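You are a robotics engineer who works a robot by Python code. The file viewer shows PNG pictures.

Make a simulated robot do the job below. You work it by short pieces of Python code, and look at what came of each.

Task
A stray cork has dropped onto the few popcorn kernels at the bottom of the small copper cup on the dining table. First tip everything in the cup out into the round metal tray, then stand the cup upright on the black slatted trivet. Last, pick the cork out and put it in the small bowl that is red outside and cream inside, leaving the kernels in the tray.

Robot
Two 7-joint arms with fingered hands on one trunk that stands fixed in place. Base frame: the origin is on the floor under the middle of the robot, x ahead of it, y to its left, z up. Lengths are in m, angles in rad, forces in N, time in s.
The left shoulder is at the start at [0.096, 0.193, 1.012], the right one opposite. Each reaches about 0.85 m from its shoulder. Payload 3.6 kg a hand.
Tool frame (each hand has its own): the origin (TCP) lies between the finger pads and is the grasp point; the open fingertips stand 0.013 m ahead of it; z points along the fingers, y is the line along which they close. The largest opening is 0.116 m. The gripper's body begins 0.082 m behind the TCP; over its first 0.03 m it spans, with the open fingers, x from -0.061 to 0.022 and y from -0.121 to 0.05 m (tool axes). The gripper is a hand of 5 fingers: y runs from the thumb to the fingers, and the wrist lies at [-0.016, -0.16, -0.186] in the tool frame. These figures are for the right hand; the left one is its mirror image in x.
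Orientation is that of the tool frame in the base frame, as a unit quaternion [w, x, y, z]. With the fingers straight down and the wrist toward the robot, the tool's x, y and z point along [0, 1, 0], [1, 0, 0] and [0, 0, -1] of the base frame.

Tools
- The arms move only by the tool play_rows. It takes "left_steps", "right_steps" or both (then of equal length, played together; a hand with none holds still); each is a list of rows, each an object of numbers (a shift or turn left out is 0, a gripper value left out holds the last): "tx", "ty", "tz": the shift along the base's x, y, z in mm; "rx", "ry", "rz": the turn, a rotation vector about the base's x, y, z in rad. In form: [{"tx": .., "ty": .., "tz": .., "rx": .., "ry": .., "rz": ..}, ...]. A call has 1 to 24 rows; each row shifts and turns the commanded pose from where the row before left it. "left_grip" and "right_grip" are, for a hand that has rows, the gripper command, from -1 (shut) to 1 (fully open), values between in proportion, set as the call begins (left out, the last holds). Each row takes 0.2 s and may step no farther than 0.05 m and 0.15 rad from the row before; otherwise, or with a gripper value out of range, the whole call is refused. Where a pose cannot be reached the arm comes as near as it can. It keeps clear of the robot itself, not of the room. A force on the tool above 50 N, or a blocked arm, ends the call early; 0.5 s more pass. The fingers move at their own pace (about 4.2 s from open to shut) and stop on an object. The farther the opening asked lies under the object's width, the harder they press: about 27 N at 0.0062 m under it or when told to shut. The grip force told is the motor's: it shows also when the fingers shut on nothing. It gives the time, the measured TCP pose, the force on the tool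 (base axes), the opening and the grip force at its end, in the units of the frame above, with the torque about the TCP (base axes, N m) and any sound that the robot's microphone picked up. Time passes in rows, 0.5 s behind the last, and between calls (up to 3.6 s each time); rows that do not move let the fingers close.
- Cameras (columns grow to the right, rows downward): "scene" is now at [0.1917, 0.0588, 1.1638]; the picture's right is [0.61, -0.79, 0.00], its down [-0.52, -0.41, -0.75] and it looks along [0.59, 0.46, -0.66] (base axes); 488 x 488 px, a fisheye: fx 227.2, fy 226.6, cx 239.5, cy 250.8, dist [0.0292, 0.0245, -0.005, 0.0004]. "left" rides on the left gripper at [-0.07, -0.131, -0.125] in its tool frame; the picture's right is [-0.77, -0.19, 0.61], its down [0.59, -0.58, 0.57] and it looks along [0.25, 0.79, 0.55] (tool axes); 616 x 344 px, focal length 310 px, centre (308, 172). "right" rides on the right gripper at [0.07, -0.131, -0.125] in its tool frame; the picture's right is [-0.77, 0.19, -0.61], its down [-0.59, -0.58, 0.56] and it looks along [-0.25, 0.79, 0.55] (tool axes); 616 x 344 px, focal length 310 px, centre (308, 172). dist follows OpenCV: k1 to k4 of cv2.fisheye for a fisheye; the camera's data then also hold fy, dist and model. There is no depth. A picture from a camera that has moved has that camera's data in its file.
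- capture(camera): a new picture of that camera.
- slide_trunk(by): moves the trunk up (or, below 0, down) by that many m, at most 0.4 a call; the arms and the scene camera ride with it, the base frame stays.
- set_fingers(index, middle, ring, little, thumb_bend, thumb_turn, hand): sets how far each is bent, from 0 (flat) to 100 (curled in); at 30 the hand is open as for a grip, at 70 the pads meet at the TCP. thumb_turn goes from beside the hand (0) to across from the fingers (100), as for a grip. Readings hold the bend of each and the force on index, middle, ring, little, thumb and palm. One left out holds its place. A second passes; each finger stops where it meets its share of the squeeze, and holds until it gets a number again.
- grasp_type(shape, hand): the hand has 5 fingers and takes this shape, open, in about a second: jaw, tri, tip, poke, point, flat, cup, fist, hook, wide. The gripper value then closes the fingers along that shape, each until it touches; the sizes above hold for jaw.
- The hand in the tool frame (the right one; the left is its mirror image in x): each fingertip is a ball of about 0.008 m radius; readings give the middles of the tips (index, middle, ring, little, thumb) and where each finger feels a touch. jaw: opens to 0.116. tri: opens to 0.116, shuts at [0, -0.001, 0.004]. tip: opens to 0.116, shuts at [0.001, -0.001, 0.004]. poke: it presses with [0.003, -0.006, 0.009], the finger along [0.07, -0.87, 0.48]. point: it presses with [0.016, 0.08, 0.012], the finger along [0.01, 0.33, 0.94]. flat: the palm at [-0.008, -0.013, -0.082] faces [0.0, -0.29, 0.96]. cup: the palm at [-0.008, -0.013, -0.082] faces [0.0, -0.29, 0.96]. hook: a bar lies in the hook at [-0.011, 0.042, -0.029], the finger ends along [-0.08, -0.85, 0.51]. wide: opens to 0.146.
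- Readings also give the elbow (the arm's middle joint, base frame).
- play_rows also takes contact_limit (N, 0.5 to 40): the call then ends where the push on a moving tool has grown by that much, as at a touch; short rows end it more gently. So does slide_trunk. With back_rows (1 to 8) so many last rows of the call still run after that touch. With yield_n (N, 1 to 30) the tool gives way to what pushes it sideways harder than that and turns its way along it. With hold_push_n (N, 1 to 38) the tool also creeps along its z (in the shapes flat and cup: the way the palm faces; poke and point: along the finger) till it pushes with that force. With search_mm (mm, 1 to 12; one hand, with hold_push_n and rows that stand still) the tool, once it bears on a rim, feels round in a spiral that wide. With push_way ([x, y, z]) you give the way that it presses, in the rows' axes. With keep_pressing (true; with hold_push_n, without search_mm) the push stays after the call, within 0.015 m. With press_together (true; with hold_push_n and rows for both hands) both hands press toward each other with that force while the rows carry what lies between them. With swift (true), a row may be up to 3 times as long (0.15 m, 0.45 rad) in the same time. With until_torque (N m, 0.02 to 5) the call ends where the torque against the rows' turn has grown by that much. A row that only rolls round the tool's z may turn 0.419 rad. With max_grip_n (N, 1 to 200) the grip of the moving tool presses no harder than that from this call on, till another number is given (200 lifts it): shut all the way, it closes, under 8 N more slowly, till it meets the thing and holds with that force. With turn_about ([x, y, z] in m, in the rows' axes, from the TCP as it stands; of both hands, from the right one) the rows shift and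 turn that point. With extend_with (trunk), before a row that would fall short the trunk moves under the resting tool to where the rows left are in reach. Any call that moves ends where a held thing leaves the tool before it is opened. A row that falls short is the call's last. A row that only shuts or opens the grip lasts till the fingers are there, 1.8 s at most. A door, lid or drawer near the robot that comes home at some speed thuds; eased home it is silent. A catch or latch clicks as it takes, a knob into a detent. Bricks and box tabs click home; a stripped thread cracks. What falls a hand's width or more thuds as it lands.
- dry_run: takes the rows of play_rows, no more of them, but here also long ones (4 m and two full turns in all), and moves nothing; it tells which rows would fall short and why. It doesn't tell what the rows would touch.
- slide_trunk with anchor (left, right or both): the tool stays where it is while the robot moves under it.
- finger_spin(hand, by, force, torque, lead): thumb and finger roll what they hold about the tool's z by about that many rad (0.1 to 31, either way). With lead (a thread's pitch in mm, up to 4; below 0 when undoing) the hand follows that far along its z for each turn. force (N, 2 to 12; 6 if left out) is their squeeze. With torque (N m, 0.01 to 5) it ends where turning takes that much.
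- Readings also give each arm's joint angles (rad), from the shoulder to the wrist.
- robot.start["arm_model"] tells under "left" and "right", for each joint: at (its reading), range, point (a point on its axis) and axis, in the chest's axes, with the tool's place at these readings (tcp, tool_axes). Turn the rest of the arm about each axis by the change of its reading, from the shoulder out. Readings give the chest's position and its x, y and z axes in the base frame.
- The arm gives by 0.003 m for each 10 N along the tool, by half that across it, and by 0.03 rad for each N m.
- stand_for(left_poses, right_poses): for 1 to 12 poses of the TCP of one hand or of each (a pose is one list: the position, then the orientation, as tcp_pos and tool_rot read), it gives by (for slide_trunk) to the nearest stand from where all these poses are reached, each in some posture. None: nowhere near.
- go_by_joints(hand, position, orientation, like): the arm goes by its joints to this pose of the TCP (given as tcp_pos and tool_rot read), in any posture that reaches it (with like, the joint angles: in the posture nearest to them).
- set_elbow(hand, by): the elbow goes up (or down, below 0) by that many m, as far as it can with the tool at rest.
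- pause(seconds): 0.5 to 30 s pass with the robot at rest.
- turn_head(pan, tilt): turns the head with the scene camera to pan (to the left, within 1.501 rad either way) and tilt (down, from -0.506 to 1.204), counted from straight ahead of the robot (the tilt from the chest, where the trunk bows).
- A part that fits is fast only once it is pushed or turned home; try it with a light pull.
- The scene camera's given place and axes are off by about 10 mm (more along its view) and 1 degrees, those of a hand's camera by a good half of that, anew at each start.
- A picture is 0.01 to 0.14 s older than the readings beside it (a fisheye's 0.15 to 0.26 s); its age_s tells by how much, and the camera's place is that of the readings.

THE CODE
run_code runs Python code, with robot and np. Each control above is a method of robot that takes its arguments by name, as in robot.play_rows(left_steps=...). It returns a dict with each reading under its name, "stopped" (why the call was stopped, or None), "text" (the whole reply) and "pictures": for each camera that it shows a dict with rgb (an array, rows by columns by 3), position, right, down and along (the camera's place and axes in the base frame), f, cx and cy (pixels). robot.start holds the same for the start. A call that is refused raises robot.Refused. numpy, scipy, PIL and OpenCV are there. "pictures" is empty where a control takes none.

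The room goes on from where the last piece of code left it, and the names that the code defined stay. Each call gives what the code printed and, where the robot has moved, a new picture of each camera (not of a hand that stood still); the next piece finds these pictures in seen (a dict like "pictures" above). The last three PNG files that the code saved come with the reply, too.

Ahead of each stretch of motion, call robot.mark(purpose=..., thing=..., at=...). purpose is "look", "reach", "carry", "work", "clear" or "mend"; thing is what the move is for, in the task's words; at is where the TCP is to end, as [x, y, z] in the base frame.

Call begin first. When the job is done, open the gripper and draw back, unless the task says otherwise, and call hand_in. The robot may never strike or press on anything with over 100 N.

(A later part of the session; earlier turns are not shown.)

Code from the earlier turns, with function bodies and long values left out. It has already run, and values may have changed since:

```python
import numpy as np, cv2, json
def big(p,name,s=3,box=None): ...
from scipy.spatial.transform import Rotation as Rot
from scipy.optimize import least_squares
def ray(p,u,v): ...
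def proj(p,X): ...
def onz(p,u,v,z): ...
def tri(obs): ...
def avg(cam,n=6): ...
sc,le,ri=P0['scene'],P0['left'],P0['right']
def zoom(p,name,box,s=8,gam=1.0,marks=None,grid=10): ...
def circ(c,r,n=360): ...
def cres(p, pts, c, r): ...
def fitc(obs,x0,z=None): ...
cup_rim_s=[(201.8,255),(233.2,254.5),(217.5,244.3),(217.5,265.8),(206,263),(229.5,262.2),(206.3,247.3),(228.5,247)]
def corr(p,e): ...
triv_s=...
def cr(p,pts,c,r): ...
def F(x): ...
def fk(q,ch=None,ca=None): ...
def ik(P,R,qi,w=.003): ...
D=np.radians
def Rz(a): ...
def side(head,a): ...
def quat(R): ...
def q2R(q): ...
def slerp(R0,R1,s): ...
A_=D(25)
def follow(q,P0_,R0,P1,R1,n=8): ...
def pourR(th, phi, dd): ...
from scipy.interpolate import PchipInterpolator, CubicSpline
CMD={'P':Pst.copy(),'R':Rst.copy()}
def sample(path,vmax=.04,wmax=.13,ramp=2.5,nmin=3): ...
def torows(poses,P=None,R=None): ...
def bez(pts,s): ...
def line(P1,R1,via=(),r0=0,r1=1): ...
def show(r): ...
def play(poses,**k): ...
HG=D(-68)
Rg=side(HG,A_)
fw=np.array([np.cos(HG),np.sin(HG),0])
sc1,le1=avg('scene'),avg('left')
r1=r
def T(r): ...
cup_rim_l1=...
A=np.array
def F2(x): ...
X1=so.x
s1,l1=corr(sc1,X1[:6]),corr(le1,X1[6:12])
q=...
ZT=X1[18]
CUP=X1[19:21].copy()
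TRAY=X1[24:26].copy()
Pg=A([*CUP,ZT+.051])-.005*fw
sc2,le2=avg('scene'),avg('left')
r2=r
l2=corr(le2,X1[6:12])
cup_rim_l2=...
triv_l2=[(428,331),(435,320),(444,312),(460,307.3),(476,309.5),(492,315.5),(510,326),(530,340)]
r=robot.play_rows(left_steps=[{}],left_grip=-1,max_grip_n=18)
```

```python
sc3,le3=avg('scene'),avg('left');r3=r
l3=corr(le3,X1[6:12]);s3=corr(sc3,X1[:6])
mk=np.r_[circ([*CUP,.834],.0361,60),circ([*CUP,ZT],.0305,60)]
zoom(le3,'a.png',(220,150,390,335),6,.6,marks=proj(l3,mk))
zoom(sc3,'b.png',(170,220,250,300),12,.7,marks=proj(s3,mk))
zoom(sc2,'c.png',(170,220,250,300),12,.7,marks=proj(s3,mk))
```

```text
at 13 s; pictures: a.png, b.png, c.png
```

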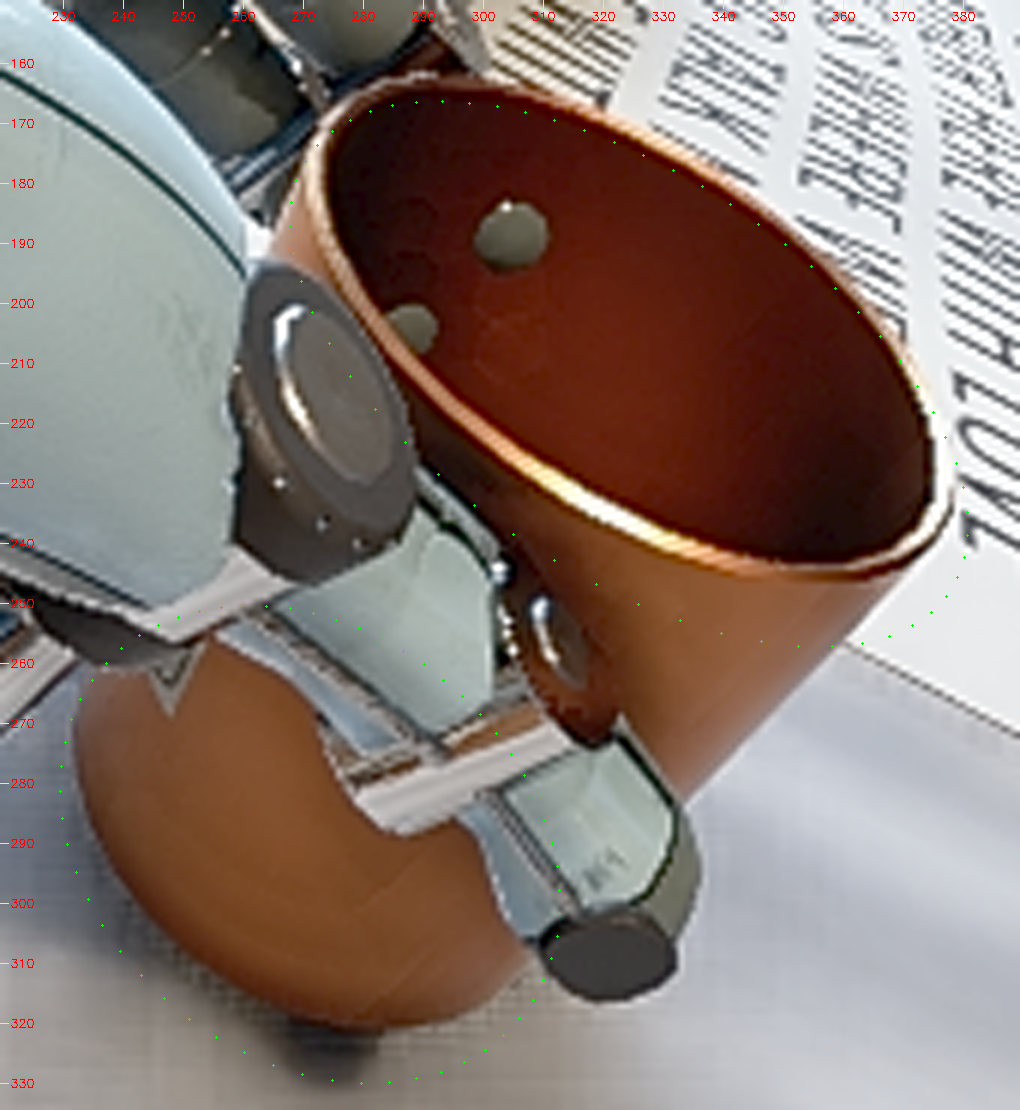

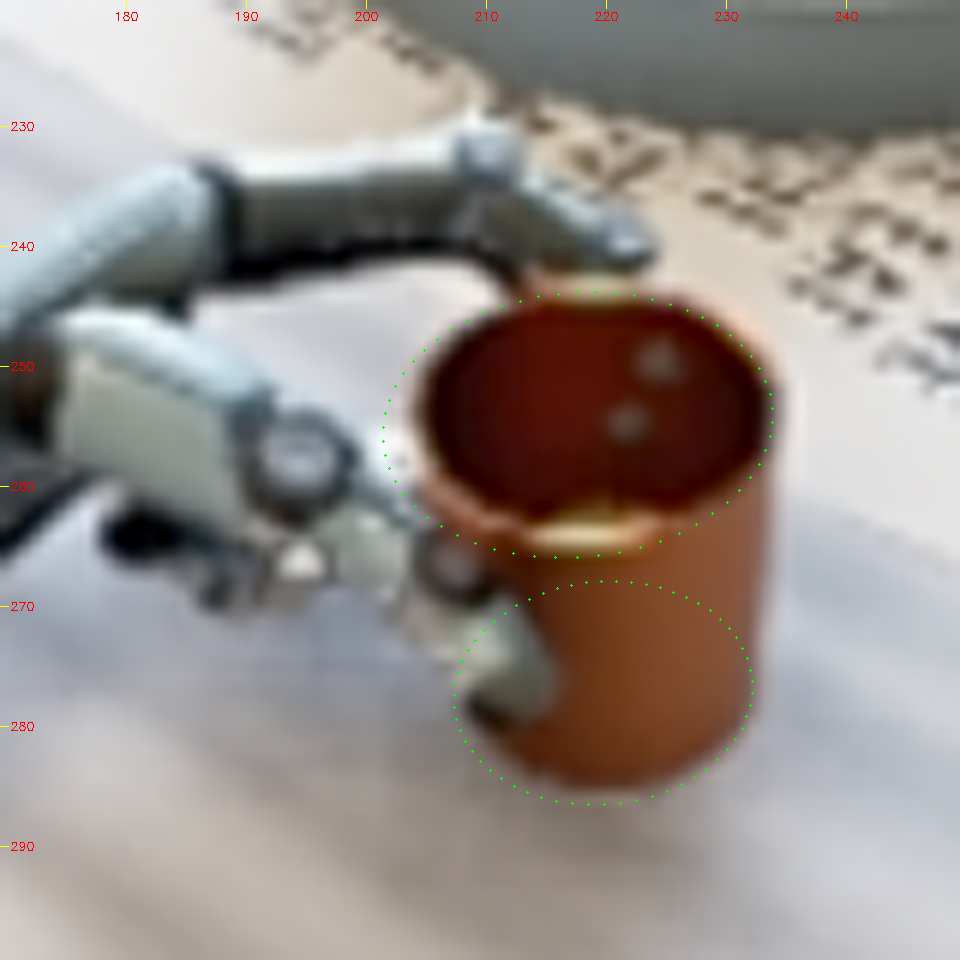

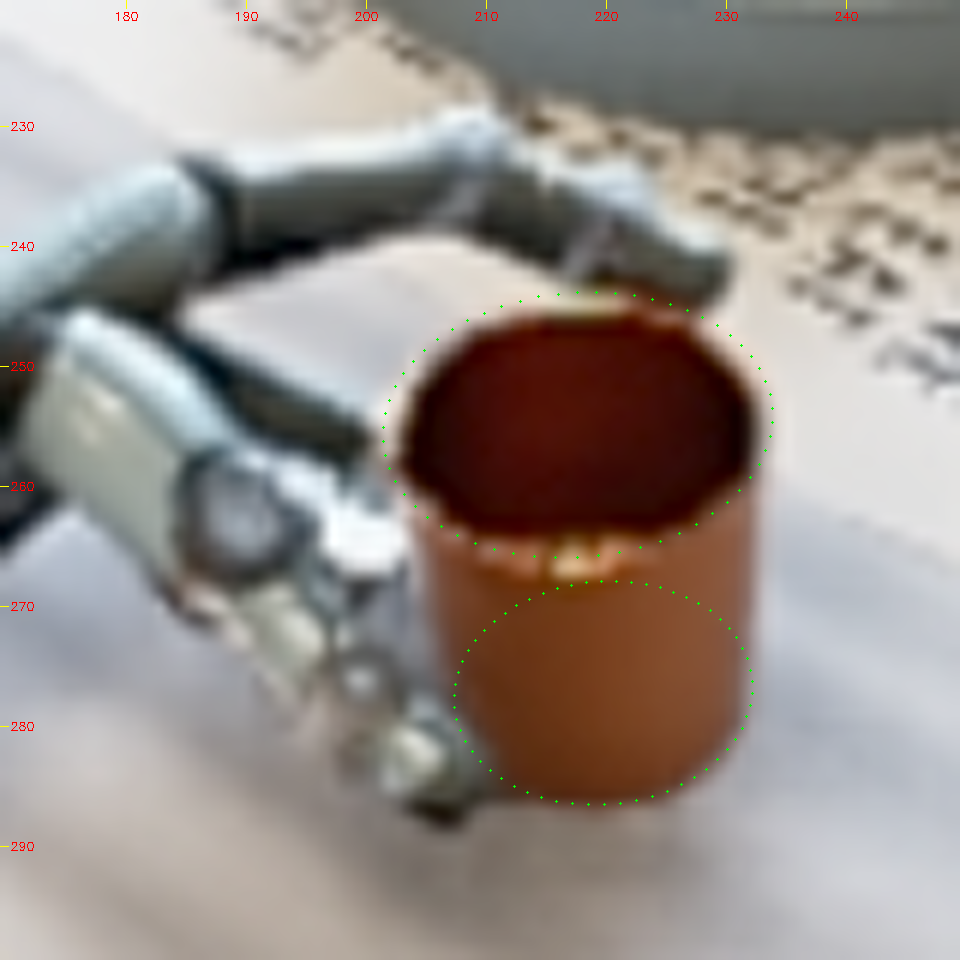

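```python
def flow(a,b,box):
    x0,y0,x1,y1=box
    g=[cv2.cvtColor(p['rgb'][y0:y1,x0:x1],cv2.COLOR_RGB2GRAY).astype(np.float32) for p in(a,b)]
    W=np.eye(2,3,dtype=np.float32);c,W=cv2.findTransformECC(g[0],g[1],W,cv2.MOTION_TRANSLATION);return c,W[:,2]
print(flow(r3['pictures']['left'],le3,(305,215,372,255)))
def fitcup(p,r,rim,bot):
    P,R=T(r)
    def f(x):
        Q=Rot.from_rotvec([x[3],x[4],0]).as_matrix();G=R@side(0,A_).T;e=[]
        for pts,h,rr in[(rim,.0753,.0358),(bot,0,.0305)]:
            uv=proj(p,P+(x[:3]+circ([0,0,h-.0526],rr,2000)@Q.T)@G.T)
            for q in pts:
                i=np.argmin(np.linalg.norm(uv-q,axis=1));t=uv[(i+1)%2000]-uv[i-1];t/=np.linalg.norm(t);d=q-uv[i];e.append(d[0]*t[1]-d[1]*t[0])
        return e
    s=least_squares(f,[.005,0,0,0,0],diff_step=None,x_scale=.01);return s.x,np.std(s.fun)
rim3=[(270,180),(273,169.5),(281,163.5),(293,161.7),(310,164.5),(328,171),(345,181),(361,195),(373,211),(378.3,227),(376,238),(368,244),(354,246.2),(336,244),(318,237.5),(300,226),(285,211),(274,194)]
bot3=[(232,275),(236,288),(244,301),(255,311.5),(268,318.5),(283,321),(297,318),(305,312)]
print(fitcup(l3,r3,rim3,bot3),fitcup(l2,r2,cup_rim_l2,[]))
def mkpath(keys):
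    # keys: rows of (s, th, dd, lipx, lipy, lipz)
    K=A(keys,float);f=PchipInterpolator(K[:,0],K[:,1:])
    def path(s):
        k=f(s);R,lip=pourR2(D(k[0]),D(k[1]));return k[2:]-lip,R
    return path
PHI=D(-15);CO=A([.008,.003,0])
def pourR2(th,dd):
    R=side(dd+PHI,A_);ax=A([-np.sin(dd),np.cos(dd),0]);Tm=Rot.from_rotvec(ax*th).as_matrix()
    return Tm@R,Tm@(A([.036*np.cos(dd),.036*np.sin(dd),.023])+Rz(dd+PHI)@CO)
dd0=np.degrees(HG-PHI);lip0=CMD['P']+pourR2(0,D(dd0))[1];print(dd0,lip0)
carry=mkpath([(0,0,dd0,*lip0),(.2,0,dd0,*(lip0+[.015,.008,.06])),(.6,12,-60,.63,.40,.925),(1,55,-80,.735,.485,.865)])
pour=mkpath([(0,55,-80,.735,.485,.865),(.3,85,-92,.745,.495,.80),(.55,105,-100,.745,.50,.783),(1,135,-108,.745,.505,.795)])
pc=sample(carry,vmax=.035,wmax=.11);pp=sample(pour,vmax=.015,wmax=.075)
print(len(pc),len(pp))
q=A(r3['left_joint angles'])
def rep(poses,q):
    for P,R in poses:
        q,e=ik(P,R,q);j=fk(q)[2];cam=P+R@[-.07,-.131,-.125];G=R@side(0,A_).T
        bot=P+(CO+circ([0,0,-.0526],.031,36))@G.T;th=P+R@[-.005,-.06,-.04]
        print(P.round(3),q.round(2),round(e,3),'elb',j[3].round(2),'wr',j[5].round(2),'cam',cam.round(3),np.linalg.norm(cam[:2]-TRAY).round(3),'bot',bot[:,2].min().round(3),np.linalg.norm(bot.mean(0)[:2]-TRAY).round(3))
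    return q
qq=rep(pc+pp,q)
```

```text
Traceback (most recent call last):
  File "code15", line 5, in <module>
    print(flow(r3['pictures']['left'],le3,(305,215,372,255)))
               ~~~~~~~~~~~~~~^^^^^^^^
KeyError: 'left'
at 13 s; pictures: none, as the robot has not moved
```

```python
le3b=robot.capture(camera='left')['pictures']['left']
print(seen.keys(),flow(le3b,le3,(305,215,372,255)))
if 'left' in seen: print(flow(seen['left'],le3,(305,215,372,255)))
def fitcup(p,r,rim,bot):
    P,R=T(r)
    def f(x):
        Q=Rot.from_rotvec([x[3],x[4],0]).as_matrix();G=R@side(0,A_).T;e=[]
        for pts,h,rr in[(rim,.0753,.0358),(bot,0,.0305)]:
            uv=proj(p,P+(x[:3]+circ([0,0,h-.0526],rr,2000)@Q.T)@G.T)
            for q in pts:
                i=np.argmin(np.linalg.norm(uv-q,axis=1));t=uv[(i+1)%2000]-uv[i-1];t/=np.linalg.norm(t);d=q-uv[i];e.append(d[0]*t[1]-d[1]*t[0])
        return e
    s=least_squares(f,[.005,0,0,0,0],diff_step=None,x_scale=.01);return s.x,np.std(s.fun)
rim3=[(270,180),(273,169.5),(281,163.5),(293,161.7),(310,164.5),(328,171),(345,181),(361,195),(373,211),(378.3,227),(376,238),(368,244),(354,246.2),(336,244),(318,237.5),(300,226),(285,211),(274,194)]
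bot3=[(232,275),(236,288),(244,301),(255,311.5),(268,318.5),(283,321),(297,318),(305,312)]
print(fitcup(l3,r3,rim3,bot3),fitcup(l2,r2,cup_rim_l2,[]))
def mkpath(keys):
    K=A(keys,float);f=PchipInterpolator(K[:,0],K[:,1:])
    def path(s):
        k=f(s);R,lip=pourR2(D(k[0]),D(k[1]));return k[2:]-lip,R
    return path
PHI=D(-15);CO=A([.008,.003,0])
def pourR2(th,dd):
    R=side(dd+PHI,A_);ax=A([-np.sin(dd),np.cos(dd),0]);Tm=Rot.from_rotvec(ax*th).as_matrix()
    return Tm@R,Tm@(A([.036*np.cos(dd),.036*np.sin(dd),.023])+Rz(dd+PHI)@CO)
dd0=np.degrees(HG-PHI);lip0=CMD['P']+pourR2(0,D(dd0))[1];print(dd0,lip0)
carry=mkpath([(0,0,dd0,*lip0),(.2,0,dd0,*(lip0+[.015,.008,.06])),(.6,12,-60,.63,.40,.925),(1,55,-80,.735,.485,.865)])
pour=mkpath([(0,55,-80,.735,.485,.865),(.3,85,-92,.745,.495,.80),(.55,105,-100,.745,.50,.783),(1,135,-108,.745,.505,.795)])
pc=sample(carry,vmax=.035,wmax=.11);pp=sample(pour,vmax=.015,wmax=.075)
print(len(pc),len(pp))
q=A(r3['left_joint angles'])
def rep(poses,q):
    for P,R in poses:
        q,e=ik(P,R,q);j=fk(q)[2];cam=P+R@[-.07,-.131,-.125];G=R@side(0,A_).T
        bot=P+(CO+circ([0,0,-.0526],.031,36))@G.T
        print(round(np.degrees(np.arccos(np.clip(G[2,2],-1,1)))),P.round(3),q.round(2),round(e,3),'elb',j[3].round(2),'wr',j[5].round(2),'cam',cam.round(3),np.linalg.norm(cam[:2]-TRAY).round(3),'bot',bot[:,2].min().round(3),np.linalg.norm(bot.mean(0)[:2]-TRAY).round(3))
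    return q
qq=rep((pc+pp)[::2],q)
```

```text
dict_keys(['scene', 'right', 'left']) (0.9985701493116926, array([-0.1059, -0.0844], dtype=float32))
(0.9867942989862064, array([0.3488, 0.2849], dtype=float32))
(array([ 0.0083,  0.0057,  0.0009, -0.0068, -0.0059]), np.float64(0.4997021059664695)) (array([ 0.0072,  0.001 ,  0.0005,  0.0105, -0.0061]), np.float64(0.3157013768766477))
-53.000000000000014 [0.4874 0.2877 0.8323]
17 23
0 [0.46  0.323 0.816] [-0.1   0.37  0.77  2.27  1.35 -1.06  0.63] 0.0 elb [0.01 0.33 0.74] wr [0.25 0.43 0.88] cam [0.307 0.351 0.933] 0.482 bot 0.764 0.35
0 [0.474 0.33  0.869] [-0.03  0.52  0.82  2.29  1.35 -1.11  0.82] 0.0 elb [0.04 0.37 0.76] wr [0.26 0.43 0.93] cam [0.322 0.359 0.985] 0.466 bot 0.816 0.334
3 [0.524 0.371 0.893] [ 0.13  0.73  0.8   2.06  1.38 -1.17  0.8 ] 0.0 elb [0.1  0.41 0.79] wr [0.32 0.48 0.97] cam [0.376 0.399 1.016] 0.403 bot 0.839 0.271
8 [0.575 0.416 0.907] [ 0.31  0.91  0.72  1.74  1.43 -1.23  0.65] 0.0 elb [0.16 0.44 0.83] wr [0.38 0.53 1.  ] cam [0.435 0.442 1.038] 0.337 bot 0.849 0.206
16 [0.627 0.46  0.913] [ 0.59  1.07  0.54  1.34  1.44 -1.33  0.4 ] 0.0 elb [0.22 0.46 0.89] wr [0.44 0.57 1.03] cam [0.498 0.479 1.057] 0.27 bot 0.852 0.146
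28 [0.663 0.489 0.91 ] [ 0.93  1.16  0.31  0.95  1.35 -1.42  0.12] 0.0 elb [0.28 0.45 0.95] wr [0.5  0.59 1.06] cam [0.548 0.493 1.066] 0.219 bot 0.845 0.11
39 [0.692 0.509 0.903] [ 1.33  1.15  0.08  0.5   1.16 -1.43 -0.22] 0.0 elb [0.33 0.42 1.01] wr [0.55 0.59 1.09] cam [0.587 0.493 1.065] 0.18 bot 0.837 0.092
50 [0.717 0.524 0.893] [ 1.59  1.1  -0.1   0.2   1.02 -1.32 -0.47] 0.013 elb [0.36 0.39 1.06] wr [0.58 0.57 1.09] cam [0.618 0.486 1.055] 0.15 bot 0.829 0.086
55 [0.726 0.529 0.888] [ 1.6   1.08 -0.17  0.19  1.02 -1.28 -0.51] 0.018 elb [0.37 0.38 1.06] wr [0.59 0.56 1.09] cam [0.628 0.481 1.049] 0.14 bot 0.826 0.086
58 [0.729 0.529 0.882] [ 1.61  1.07 -0.24  0.19  1.04 -1.26 -0.54] 0.017 elb [0.37 0.38 1.06] wr [0.6  0.55 1.09] cam [0.631 0.475 1.041] 0.137 bot 0.821 0.086
66 [0.735 0.528 0.868] [ 1.61  1.03 -0.33  0.2   1.03 -1.21 -0.59] 0.013 elb [0.38 0.37 1.06] wr [0.61 0.54 1.08] cam [0.637 0.459 1.021] 0.135 bot 0.811 0.086
73 [0.74  0.526 0.856] [ 1.61  1.   -0.4   0.21  1.01 -1.16 -0.64] 0.006 elb [0.38 0.36 1.05] wr [0.63 0.52 1.07] cam [0.639 0.443 0.999] 0.138 bot 0.803 0.085
81 [0.744 0.524 0.846] [ 1.5   1.01 -0.43  0.42  0.97 -1.16 -0.57] 0.0 elb [0.38 0.37 1.02] wr [0.63 0.49 1.06] cam [0.639 0.427 0.977] 0.145 bot 0.799 0.083
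89 [0.746 0.52  0.84 ] [ 1.37  1.05 -0.46  0.69  0.91 -1.16 -0.48] 0.0 elb [0.36 0.39 1.  ] wr [0.63 0.47 1.05] cam [0.634 0.413 0.957] 0.156 bot 0.799 0.081
96 [0.746 0.516 0.834] [ 1.28  1.08 -0.5   0.88  0.84 -1.13 -0.41] 0.0 elb [0.35 0.4  0.98] wr [0.63 0.44 1.04] cam [0.627 0.401 0.936] 0.168 bot 0.801 0.076
104 [0.746 0.511 0.832] [ 1.21  1.11 -0.53  1.04  0.74 -1.11 -0.35] 0.0 elb [0.33 0.41 0.97] wr [0.62 0.42 1.02] cam [0.619 0.39  0.915] 0.181 bot 0.806 0.071
112 [0.745 0.506 0.833] [ 1.15  1.13 -0.56  1.17  0.62 -1.1  -0.29] 0.0 elb [0.32 0.42 0.96] wr [0.61 0.39 1.01] cam [0.611 0.381 0.896] 0.193 bot 0.816 0.064
120 [0.744 0.501 0.834] [ 1.1   1.15 -0.6   1.29  0.48 -1.08 -0.23] 0.0 elb [0.31 0.43 0.96] wr [0.6  0.37 0.99] cam [0.603 0.374 0.876] 0.203 bot 0.826 0.056
128 [0.742 0.496 0.837] [ 1.05  1.16 -0.63  1.39  0.33 -1.08 -0.17] 0.0 elb [0.31 0.43 0.95] wr [0.59 0.35 0.96] cam [0.595 0.37  0.857] 0.212 bot 0.838 0.048
134 [0.74  0.491 0.842] [ 1.02  1.16 -0.65  1.45  0.19 -1.09 -0.13] 0.0 elb [0.3  0.43 0.94] wr [0.58 0.34 0.95] cam [0.59  0.368 0.843] 0.218 bot 0.85 0.041
at 17 s; pictures: none, as the robot has not moved
```

```python
CO=A([.0083,.005,0]);lip0=CMD['P']+pourR2(0,D(dd0))[1]
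carry=mkpath([(0,0,dd0,*lip0),(.2,0,dd0,*(lip0+[.015,.008,.055])),(.6,10,-55,.62,.385,.918),(1,55,-66,.718,.465,.855)])
pour=mkpath([(0,55,-66,.718,.465,.855),(.3,85,-80,.728,.478,.795),(.55,105,-92,.73,.485,.784),(1,135,-104,.733,.497,.80)])
pc=sample(carry,vmax=.035,wmax=.11);pp=sample(pour,vmax=.015,wmax=.075)
print(len(pc),len(pp));qq=rep((pc+pp)[::2],q)
print(robot.dry_run(left_steps=torows((pc+pp)[::2]+pp[-1:]))['text'])
```

```text
16 24
0 [0.46  0.323 0.816] [-0.1   0.37  0.77  2.27  1.35 -1.06  0.63] 0.0 elb [0.01 0.33 0.74] wr [0.25 0.43 0.88] cam [0.307 0.351 0.933] 0.482 bot 0.764 0.348
0 [0.477 0.332 0.867] [-0.02  0.52  0.82  2.28  1.34 -1.11  0.81] 0.0 elb [0.04 0.37 0.76] wr [0.26 0.44 0.93] cam [0.325 0.361 0.983] 0.462 bot 0.814 0.328
3 [0.529 0.372 0.89 ] [ 0.13  0.72  0.78  2.06  1.35 -1.16  0.81] 0.0 elb [0.1  0.41 0.79] wr [0.32 0.47 0.97] cam [0.38  0.397 1.012] 0.399 bot 0.835 0.264
9 [0.581 0.416 0.902] [ 0.31  0.9   0.7   1.78  1.36 -1.21  0.72] 0.0 elb [0.15 0.44 0.83] wr [0.38 0.52 1.  ] cam [0.441 0.434 1.034] 0.332 bot 0.844 0.199
20 [0.626 0.454 0.903] [ 0.52  1.07  0.53  1.48  1.33 -1.28  0.55] 0.0 elb [0.21 0.46 0.88] wr [0.44 0.54 1.03] cam [0.501 0.455 1.051] 0.27 bot 0.84 0.147
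32 [0.654 0.477 0.897] [ 0.75  1.16  0.32  1.25  1.26 -1.35  0.39] 0.0 elb [0.25 0.46 0.93] wr [0.49 0.55 1.06] cam [0.545 0.456 1.057] 0.226 bot 0.831 0.121
44 [0.678 0.493 0.889] [ 0.98  1.17  0.12  1.06  1.13 -1.4   0.24] 0.0 elb [0.29 0.45 0.96] wr [0.53 0.54 1.08] cam [0.583 0.448 1.052] 0.19 bot 0.823 0.105
54 [0.695 0.504 0.88 ] [ 1.15  1.15 -0.04  0.92  1.01 -1.4   0.12] 0.0 elb [0.32 0.43 0.98] wr [0.57 0.53 1.09] cam [0.61  0.437 1.041] 0.167 bot 0.817 0.096
56 [0.698 0.505 0.878] [ 1.17  1.14 -0.06  0.9   0.99 -1.39  0.09] 0.0 elb [0.32 0.43 0.98] wr [0.57 0.52 1.09] cam [0.615 0.434 1.038] 0.164 bot 0.815 0.095
62 [0.703 0.506 0.867] [ 1.21  1.12 -0.13  0.87  0.94 -1.38  0.04] 0.0 elb [0.33 0.42 0.98] wr [0.59 0.51 1.08] cam [0.623 0.423 1.023] 0.161 bot 0.807 0.093
69 [0.71  0.506 0.854] [ 1.24  1.09 -0.2   0.87  0.87 -1.37 -0.02] 0.0 elb [0.34 0.41 0.98] wr [0.6  0.49 1.07] cam [0.631 0.409 1.003] 0.161 bot 0.798 0.09
77 [0.716 0.506 0.844] [ 1.25  1.07 -0.27  0.88  0.81 -1.35 -0.07] 0.0 elb [0.34 0.4  0.98] wr [0.61 0.47 1.06] cam [0.635 0.396 0.983] 0.164 bot 0.793 0.086
84 [0.72  0.504 0.838] [ 1.25  1.06 -0.33  0.93  0.74 -1.33 -0.1 ] 0.0 elb [0.35 0.4  0.97] wr [0.62 0.44 1.06] cam [0.636 0.383 0.965] 0.172 bot 0.793 0.082
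91 [0.724 0.502 0.836] [ 1.23  1.06 -0.38  1.    0.69 -1.32 -0.13] 0.0 elb [0.34 0.4  0.97] wr [0.62 0.42 1.05] cam [0.633 0.372 0.948] 0.181 bot 0.797 0.077
98 [0.726 0.499 0.834] [ 1.2   1.07 -0.43  1.08  0.64 -1.3  -0.15] 0.0 elb [0.34 0.4  0.96] wr [0.62 0.4  1.03] cam [0.626 0.364 0.931] 0.192 bot 0.802 0.071
105 [0.728 0.495 0.834] [ 1.16  1.08 -0.47  1.18  0.57 -1.28 -0.16] 0.0 elb [0.33 0.41 0.96] wr [0.61 0.38 1.02] cam [0.618 0.357 0.914] 0.203 bot 0.809 0.065
113 [0.728 0.492 0.835] [ 1.13  1.09 -0.51  1.27  0.48 -1.26 -0.16] 0.0 elb [0.33 0.41 0.95] wr [0.61 0.36 1.01] cam [0.609 0.351 0.896] 0.213 bot 0.819 0.059
120 [0.728 0.488 0.838] [ 1.09  1.11 -0.56  1.36  0.38 -1.24 -0.14] 0.0 elb [0.32 0.42 0.95] wr [0.6  0.35 0.99] cam [0.6   0.348 0.878] 0.222 bot 0.829 0.052
128 [0.728 0.485 0.842] [ 1.05  1.12 -0.6   1.44  0.26 -1.23 -0.12] 0.0 elb [0.31 0.42 0.94] wr [0.58 0.33 0.97] cam [0.591 0.348 0.861] 0.228 bot 0.842 0.046
134 [0.727 0.483 0.847] [ 1.03  1.13 -0.63  1.5   0.16 -1.22 -0.11] 0.0 elb [0.31 0.43 0.94] wr [0.57 0.32 0.95] cam [0.586 0.349 0.849] 0.232 bot 0.855 0.042
every row is in reach
left fingertips at the last pose, as now bent (base frame): [[0.764, 0.482, 0.831], [0.766, 0.488, 0.85], [0.707, 0.43, 0.899], [0.708, 0.427, 0.912], [0.686, 0.49, 0.855]]
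at 20 s; pictures: scene
```

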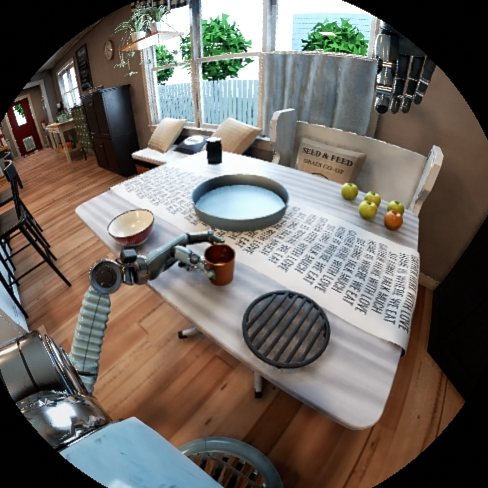

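```python
robot.mark(purpose='carry',thing='small copper cup',at=pc[-1][0].tolist())
r=play(pc)
def cupmarks(r):
    P,R=T(r);G=R@side(0,A_).T
    return P+(CO+np.r_[circ([0,0,-.0517],.0305,40),circ([0,0,.0236],.0358,60)])@G.T
p=robot.capture(camera='left')['pictures']['left']
zoom(p,'a.png',(220,150,390,335),5,.6,marks=proj(corr(p,X1[6:12]),cupmarks(r)))
```

```text
stopped None
t: 24.8
left_tcp_pos: [0.6975, 0.5059, 0.8799]
left_tool_rot: [0.009, 0.595, 0.791, -0.142]
left_wrist_force: [0.2, 0.3, -1.5]
left_wrist_torque: [-0.01, 0.0, 0.0]
left_gripper_width: 0.0663
left_finger_force: 18.1
left_shape: tri
left_bend: [47.0, 48.0, 100.0, 100.0, 47.0, 100.0]
left_finger forces: [11.9, 8.1, 0.0, 0.1, 19.0, 0.0]
left_fingertips: [[-0.0094, 0.0417, 0.0047], [0.0105, 0.0393, 0.0048], [0.0263, -0.0254, -0.0646], [0.0384, -0.0253, -0.0717], [0.0001, -0.0419, 0.0048]]
left_touch: [[-0.0093, 0.0358, 0.0055], [0.0095, 0.0341, 0.0052], -, -, [-0.0045, -0.027, -0.0111]]
left_joint angles: [1.175, 1.164, -0.101, 0.902, 1.04, -1.382, 0.112]
left_elbow: [0.3205, 0.4314, 0.9857]
left joints allow a turn about the tool's z of: [0.349, -1.047]
trunk travel left (down, up): [-0.208, 0.554]
chest position: [0.0792, -0.0009, 1.0167]
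chest axes: [[0.9648, -0.0001, -0.2631], [-0.0001, 1.0, -0.0005], [0.2631, 0.0005, 0.9648]]
head pan, tilt: [0.658, 0.724]
at 25 s; pictures: scene, left, a.png
```

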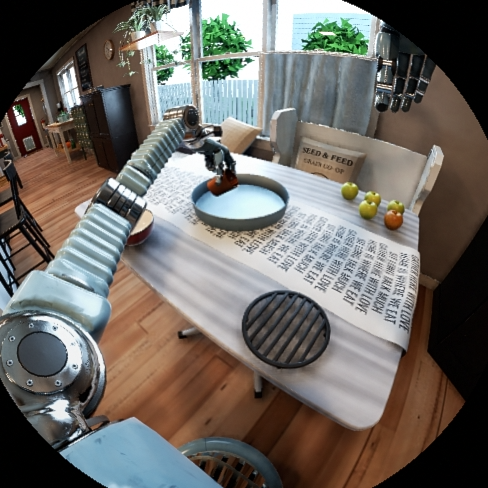

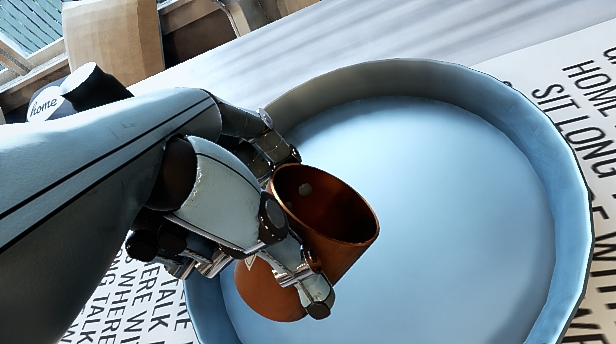

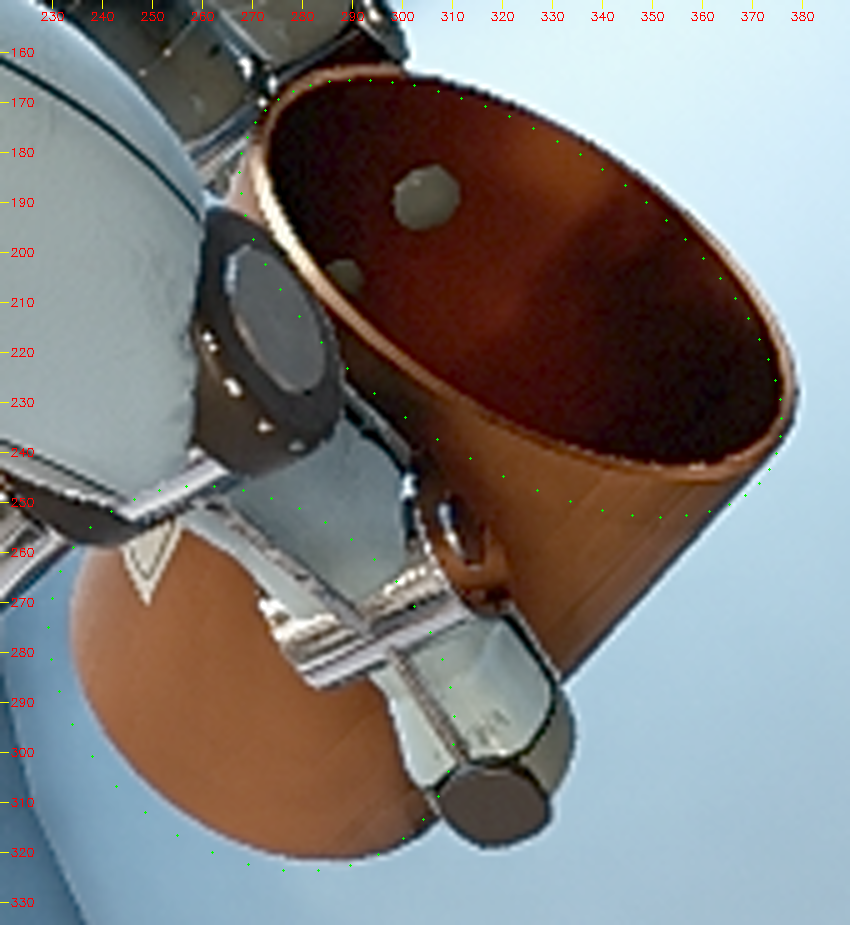

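```python
le4=p;r4=r
for pp_,rr in[(le1,r1),(le2,r2),(le3,r3),(le4,r4),(seen['left'],r4)]:
    P,R=T(rr);print(R.T@(pp_['position']-P),R.T@pp_['along'],R.T@pp_['right'])
l4=corr(le4,X1[6:12])
rim4=[(270,180),(273,171),(281,164.5),(293,162.7),(310,165.5),(328,172),(345,182),(361,195.5),(373,211),(379,227),(376.5,238),(368,244),(354,245.7),(336,242.7),(318,236),(300,224.5),(285,210),(274,194)]
bot4=[(233.5,275),(237,289),(245,301),(256,311.5),(269,318.5),(284,321.3),(298,319),(306,314)]
print(fitcup(l4,r4,rim4,bot4),fitcup(l3,r3,rim3,bot3),CO)
zoom(le4,'a.png',(160,40,616,344),3,.8,marks=proj(l4,np.r_[circ([*TRAY,ZT+X1[26]],X1[27],200),circ([*TRAY,ZT+.003],X1[28],200)]),grid=20)
```

```text
[-0.0675 -0.1323 -0.1258] [0.2482 0.7957 0.5526] [-0.768  -0.1861  0.6128]
[-0.068  -0.1317 -0.1253] [0.25   0.7949 0.5526] [-0.7678 -0.185   0.6134]
[-0.0679 -0.1317 -0.125 ] [0.249  0.7957 0.5521] [-0.7677 -0.1854  0.6134]
[-0.0704 -0.1314 -0.126 ] [0.2486 0.7956 0.5524] [-0.7711 -0.1826  0.6098]
[-0.0704 -0.1314 -0.126 ] [0.2486 0.7956 0.5524] [-0.7712 -0.1826  0.6099]
(array([ 0.0097,  0.0064,  0.0032, -0.0235, -0.0171]), np.float64(0.24549562847579803)) (array([ 0.0083,  0.0057,  0.0009, -0.0068, -0.0059]), np.float64(0.4997021059664695)) [0.0083 0.005  0.    ]
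at 25 s; pictures: a.png
```

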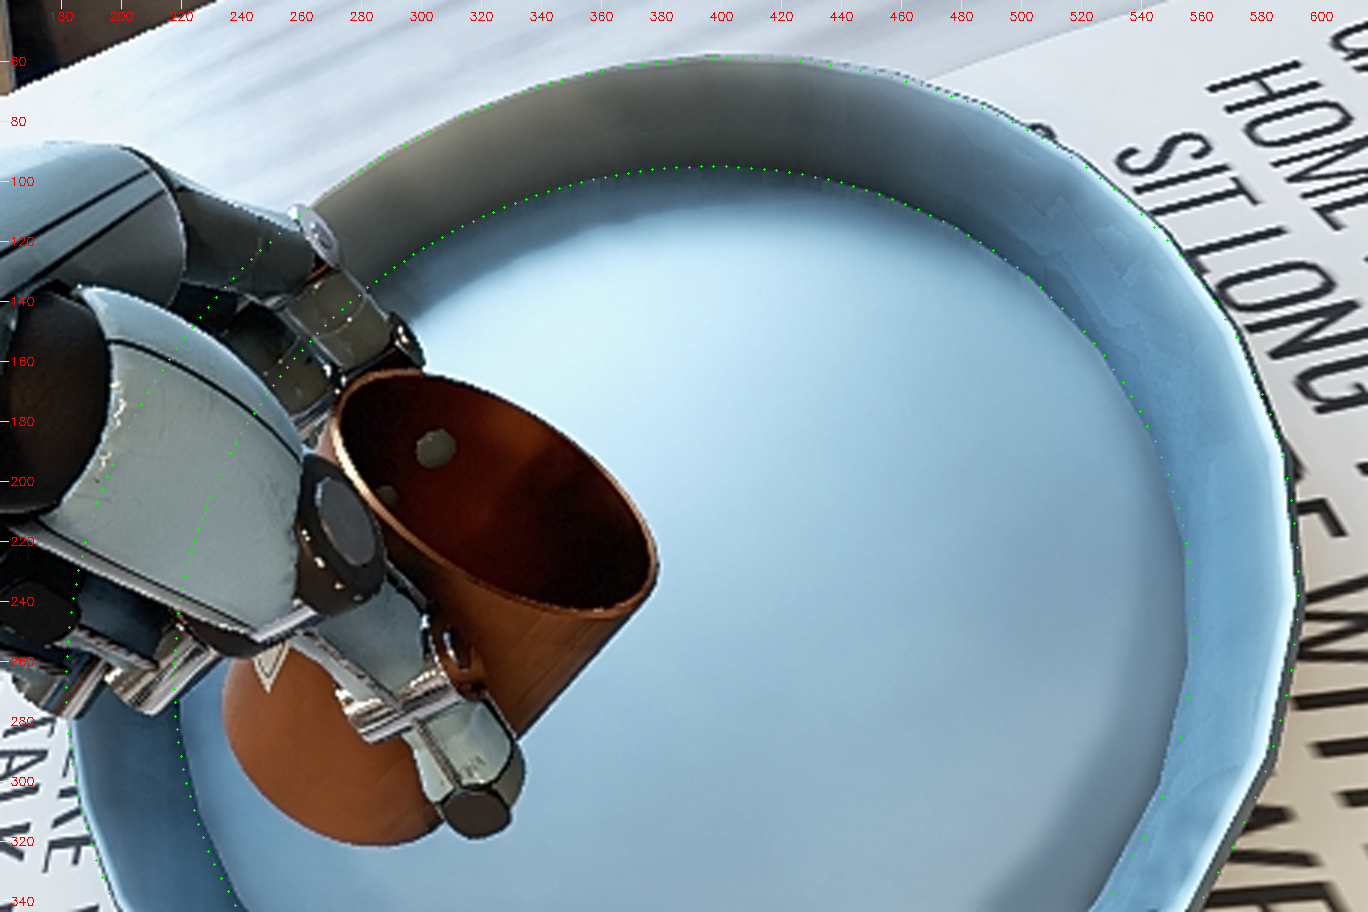

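```python
robot.mark(purpose='work',thing='small copper cup, tipped out into the round metal tray',at=pp[-1][0].tolist())
r=play(pp);r5=r
le5=robot.capture(camera='left')['pictures']['left'];sc5=robot.capture(camera='scene')['pictures']['scene']
zoom(le5,'a.png',(220,60,616,344),3,.7,grid=20);zoom(sc5,'b.png',(170,140,310,250),8,.7)
```

```text
stopped None
t: 30.1
left_tcp_pos: [0.7277, 0.4814, 0.8499]
left_tool_rot: [-0.453, 0.626, 0.518, 0.368]
left_wrist_force: [0.2, -0.4, -0.6]
left_wrist_torque: [-0.02, 0.01, 0.0]
left_gripper_width: 0.067
left_finger_force: 18.4
left_shape: tri
left_bend: [47.0, 48.0, 100.0, 100.0, 46.0, 99.0]
left_finger forces: [9.5, 8.0, 0.0, 0.1, 16.8, 0.0]
left_fingertips: [[-0.0094, 0.0417, 0.0047], [0.009, 0.039, 0.0049], [0.0263, -0.0254, -0.0646], [0.0384, -0.0253, -0.0717], [-0.0002, -0.0411, 0.0066]]
left_touch: [[-0.0092, 0.036, 0.005], [0.0076, 0.034, 0.0044], -, -, [-0.0049, -0.0267, -0.011]]
left_joint angles: [1.044, 1.147, -0.667, 1.503, 0.157, -1.229, -0.091]
left_elbow: [0.3076, 0.4279, 0.942]
left joints allow a turn about the tool's z of: [1.047, -1.396]
trunk travel left (down, up): [-0.208, 0.554]
chest position: [0.0794, -0.0011, 1.0166]
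chest axes: [[0.9647, -0.0001, -0.2632], [0.0, 1.0, -0.0003], [0.2632, 0.0003, 0.9647]]
head pan, tilt: [0.658, 0.724]
at 30 s; pictures: scene, left, a.png, b.png
```

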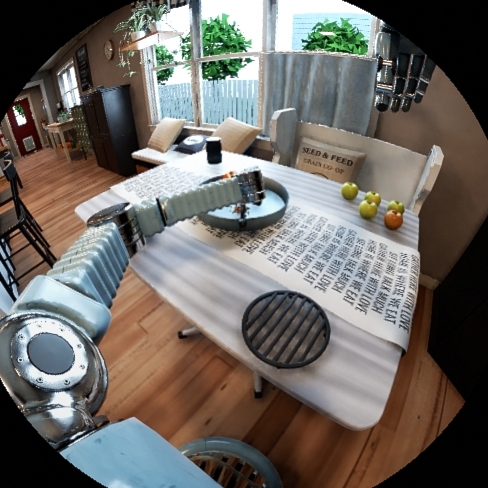

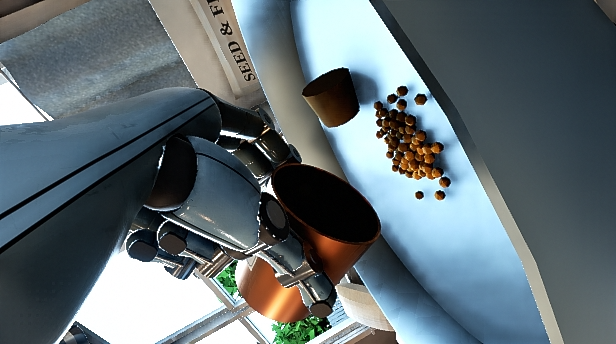

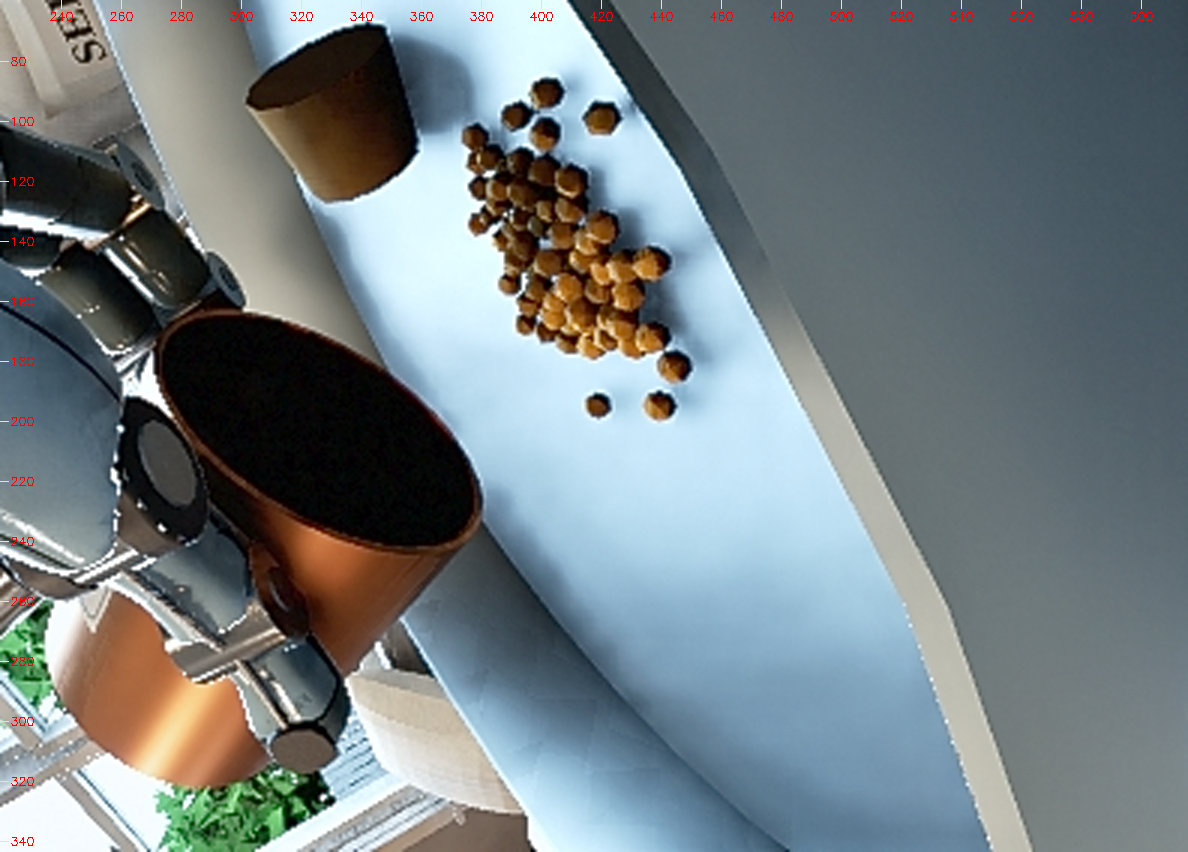

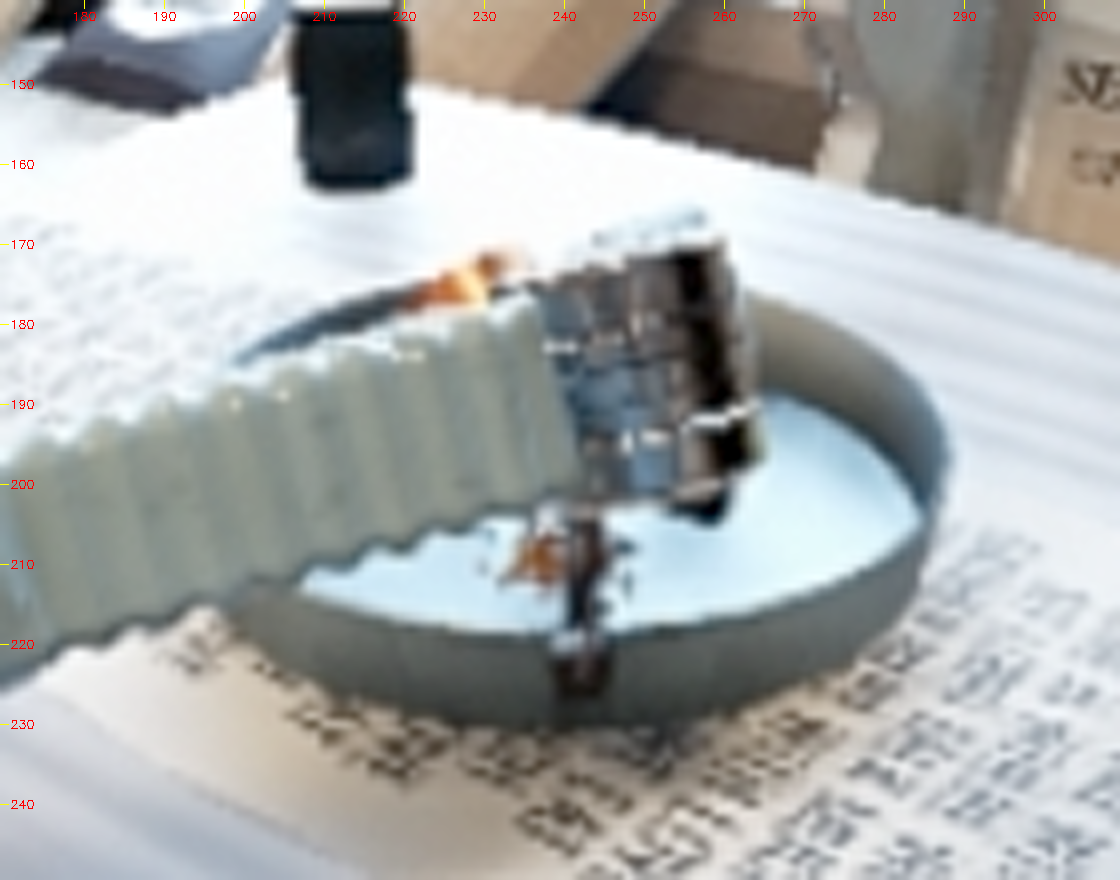

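```python
le5=avg('left',2);l5=corr(le5,X1[6:12])
zoom(le5,'a.png',(290,55,380,140),10,.5)
TRIV=A([.4365,.118]);ZV=.776;HT=D(-103);Rt=side(HT,A_);CO=A([.0093,.006,0])
Pt=A([*TRIV,ZV+.0515])-Rz(HT)@CO
ddT=np.degrees(HT-PHI)
lipA=CMD['P']+pourR2(D(135),D(-104))[1];lipT=Pt+[0,0,.02]+pourR2(0,D(ddT))[1]
back=mkpath([(0,135,-104,*lipA),(.2,108,-98,.715,.47,.845),(.5,58,-92,.61,.31,.90),(.82,8,ddT,*(lipT+[.025,.03,.035])),(1,0,ddT,*lipT)])
pb=sample(back,vmax=.04,wmax=.13);print(len(pb),Pt)
qq=rep(pb[::2]+pb[-1:],A(r5['left_joint angles']))
print(robot.dry_run(left_steps=torows(pb[:24]))['text'])
```

```text
22 [0.4327 0.1284 0.8275]
134 [0.727 0.483 0.851] [ 1.05  1.15 -0.66  1.49  0.19 -1.22 -0.1 ] 0.0 elb [0.31 0.43 0.94] wr [0.58 0.32 0.96] cam [0.586 0.349 0.854] 0.231 bot 0.858 0.042
123 [0.724 0.485 0.874] [ 1.12  1.17 -0.57  1.44  0.41 -1.28 -0.17] 0.0 elb [0.31 0.43 0.96] wr [0.59 0.34 1.02] cam [0.591 0.348 0.908] 0.229 bot 0.867 0.05
109 [0.713 0.478 0.896] [ 1.19  1.18 -0.46  1.36  0.65 -1.37 -0.22] 0.0 elb [0.32 0.43 0.98] wr [0.59 0.37 1.08] cam [0.589 0.348 0.967] 0.231 bot 0.873 0.057
94 [0.694 0.459 0.912] [ 1.21  1.2  -0.35  1.32  0.84 -1.47 -0.2 ] 0.0 elb [0.32 0.43 0.99] wr [0.58 0.39 1.12] cam [0.576 0.346 1.018] 0.242 bot 0.875 0.067
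80 [0.664 0.423 0.925] [ 1.17  1.22 -0.22  1.38  1.03 -1.58 -0.09] 0.0 elb [0.31 0.44 0.99] wr [0.55 0.4  1.14] cam [0.552 0.336 1.058] 0.267 bot 0.875 0.099
66 [0.629 0.38  0.93 ] [ 1.05  1.23 -0.05  1.5   1.21 -1.64  0.09] 0.0 elb [0.29 0.45 0.98] wr [0.52 0.41 1.15] cam [0.521 0.325 1.082] 0.299 bot 0.87 0.151
52 [0.592 0.335 0.924] [ 0.86  1.19  0.16  1.65  1.35 -1.65  0.28] 0.0 elb [0.27 0.45 0.94] wr [0.48 0.42 1.13] cam [0.487 0.316 1.086] 0.332 bot 0.858 0.211
38 [0.551 0.283 0.913] [ 0.65  1.07  0.37  1.86  1.45 -1.62  0.48] 0.0 elb [0.24 0.45 0.89] wr [0.44 0.41 1.09] cam [0.446 0.303 1.076] 0.374 bot 0.846 0.283
23 [0.507 0.227 0.902] [ 0.48  0.89  0.5   2.09  1.5  -1.54  0.65] 0.0 elb [0.2  0.43 0.83] wr [0.39 0.39 1.04] cam [0.401 0.284 1.054] 0.423 bot 0.837 0.363
9 [0.462 0.166 0.89 ] [ 0.3   0.67  0.53  2.31  1.51 -1.41  0.77] 0.0 elb [0.15 0.39 0.77] wr [0.35 0.36 0.99] cam [0.353 0.257 1.023] 0.477 bot 0.832 0.447
0 [0.434 0.13  0.855] [ 0.13  0.47  0.46  2.39  1.49 -1.28  0.67] 0.0 elb [0.09 0.34 0.74] wr [0.32 0.34 0.92] cam [0.325 0.24  0.972] 0.51 bot 0.802 0.499
0 [0.433 0.128 0.848] [ 0.1   0.47  0.44  2.38  1.49 -1.25  0.64] 0.0 elb [0.09 0.34 0.74] wr [0.32 0.34 0.91] cam [0.324 0.239 0.964] 0.511 bot 0.795 0.501
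every row is in reach
left fingertips at the last pose, as now bent (base frame): [[0.471, 0.111, 0.854], [0.471, 0.119, 0.838], [0.424, 0.202, 0.852], [0.426, 0.214, 0.845], [0.392, 0.133, 0.846]]
at 30 s; pictures: scene, a.png
```

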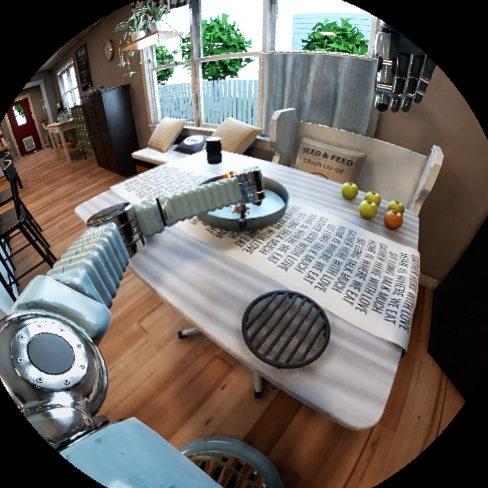

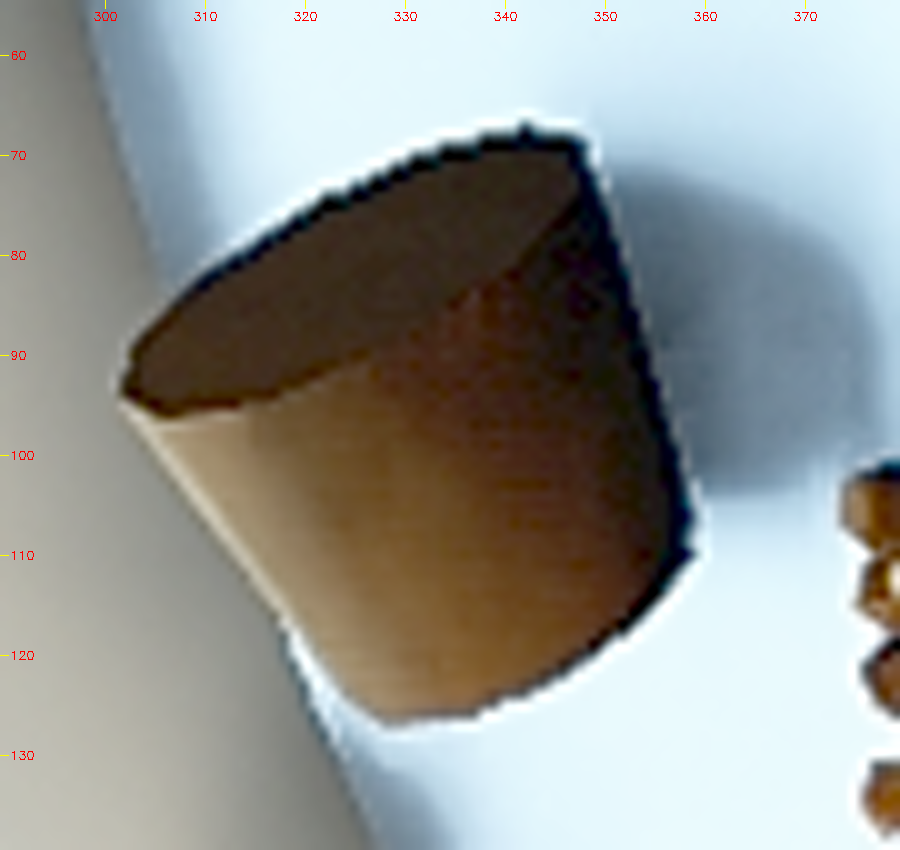

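```python
robot.mark(purpose='carry',thing='small copper cup, to the black slatted trivet',at=Pt.tolist())
r=play(pb);r6=r
le6=avg('left',2);sc6=avg('scene',3);l6=corr(le6,X1[6:12]);s6=corr(sc6,X1[:6])
zoom(le6,'a.png',(130,140,420,344),4,.6,marks=proj(l6,circ([*TRIV,ZV],.0894,120)));zoom(sc6,'b.png',(170,160,340,380),5,.6,marks=proj(s6,circ([*TRIV,ZV],.0894,120)))
zoom(le6,'c.png',(220,150,390,335),5,.6,marks=rim4+bot4)
```

```text
stopped None
t: 35.0
left_tcp_pos: [0.4325, 0.1283, 0.8488]
left_tool_rot: [0.335, 0.66, 0.526, -0.42]
left_wrist_force: [-0.1, 0.2, -0.5]
left_wrist_torque: [0.0, -0.01, -0.02]
left_gripper_width: 0.067
left_finger_force: 18.0
left_shape: tri
left_bend: [47.0, 48.0, 100.0, 100.0, 46.0, 99.0]
left_finger forces: [9.4, 8.3, 0.0, 0.0, 17.0, 0.1]
left_fingertips: [[-0.0094, 0.0417, 0.0047], [0.009, 0.039, 0.0049], [0.0263, -0.0254, -0.0646], [0.0384, -0.0253, -0.0717], [-0.0002, -0.0411, 0.0066]]
left_touch: [[-0.0102, 0.0355, 0.0057], [0.0083, 0.0341, 0.0056], -, -, [-0.0048, -0.0275, -0.01]]
left_joint angles: [0.084, 0.524, 0.417, 2.384, 1.501, -1.196, 0.651]
left_elbow: [0.0803, 0.3597, 0.7421]
left joints allow a turn about the tool's z of: [2.269, -3.142]
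trunk travel left (down, up): [-0.208, 0.554]
chest position: [0.0789, -0.0011, 1.0172]
chest axes: [[0.965, 0.0, -0.2623], [-0.0001, 1.0, -0.0003], [0.2623, 0.0003, 0.965]]
head pan, tilt: [0.658, 0.724]
at 35 s; pictures: scene, left, a.png, b.png, c.png
```

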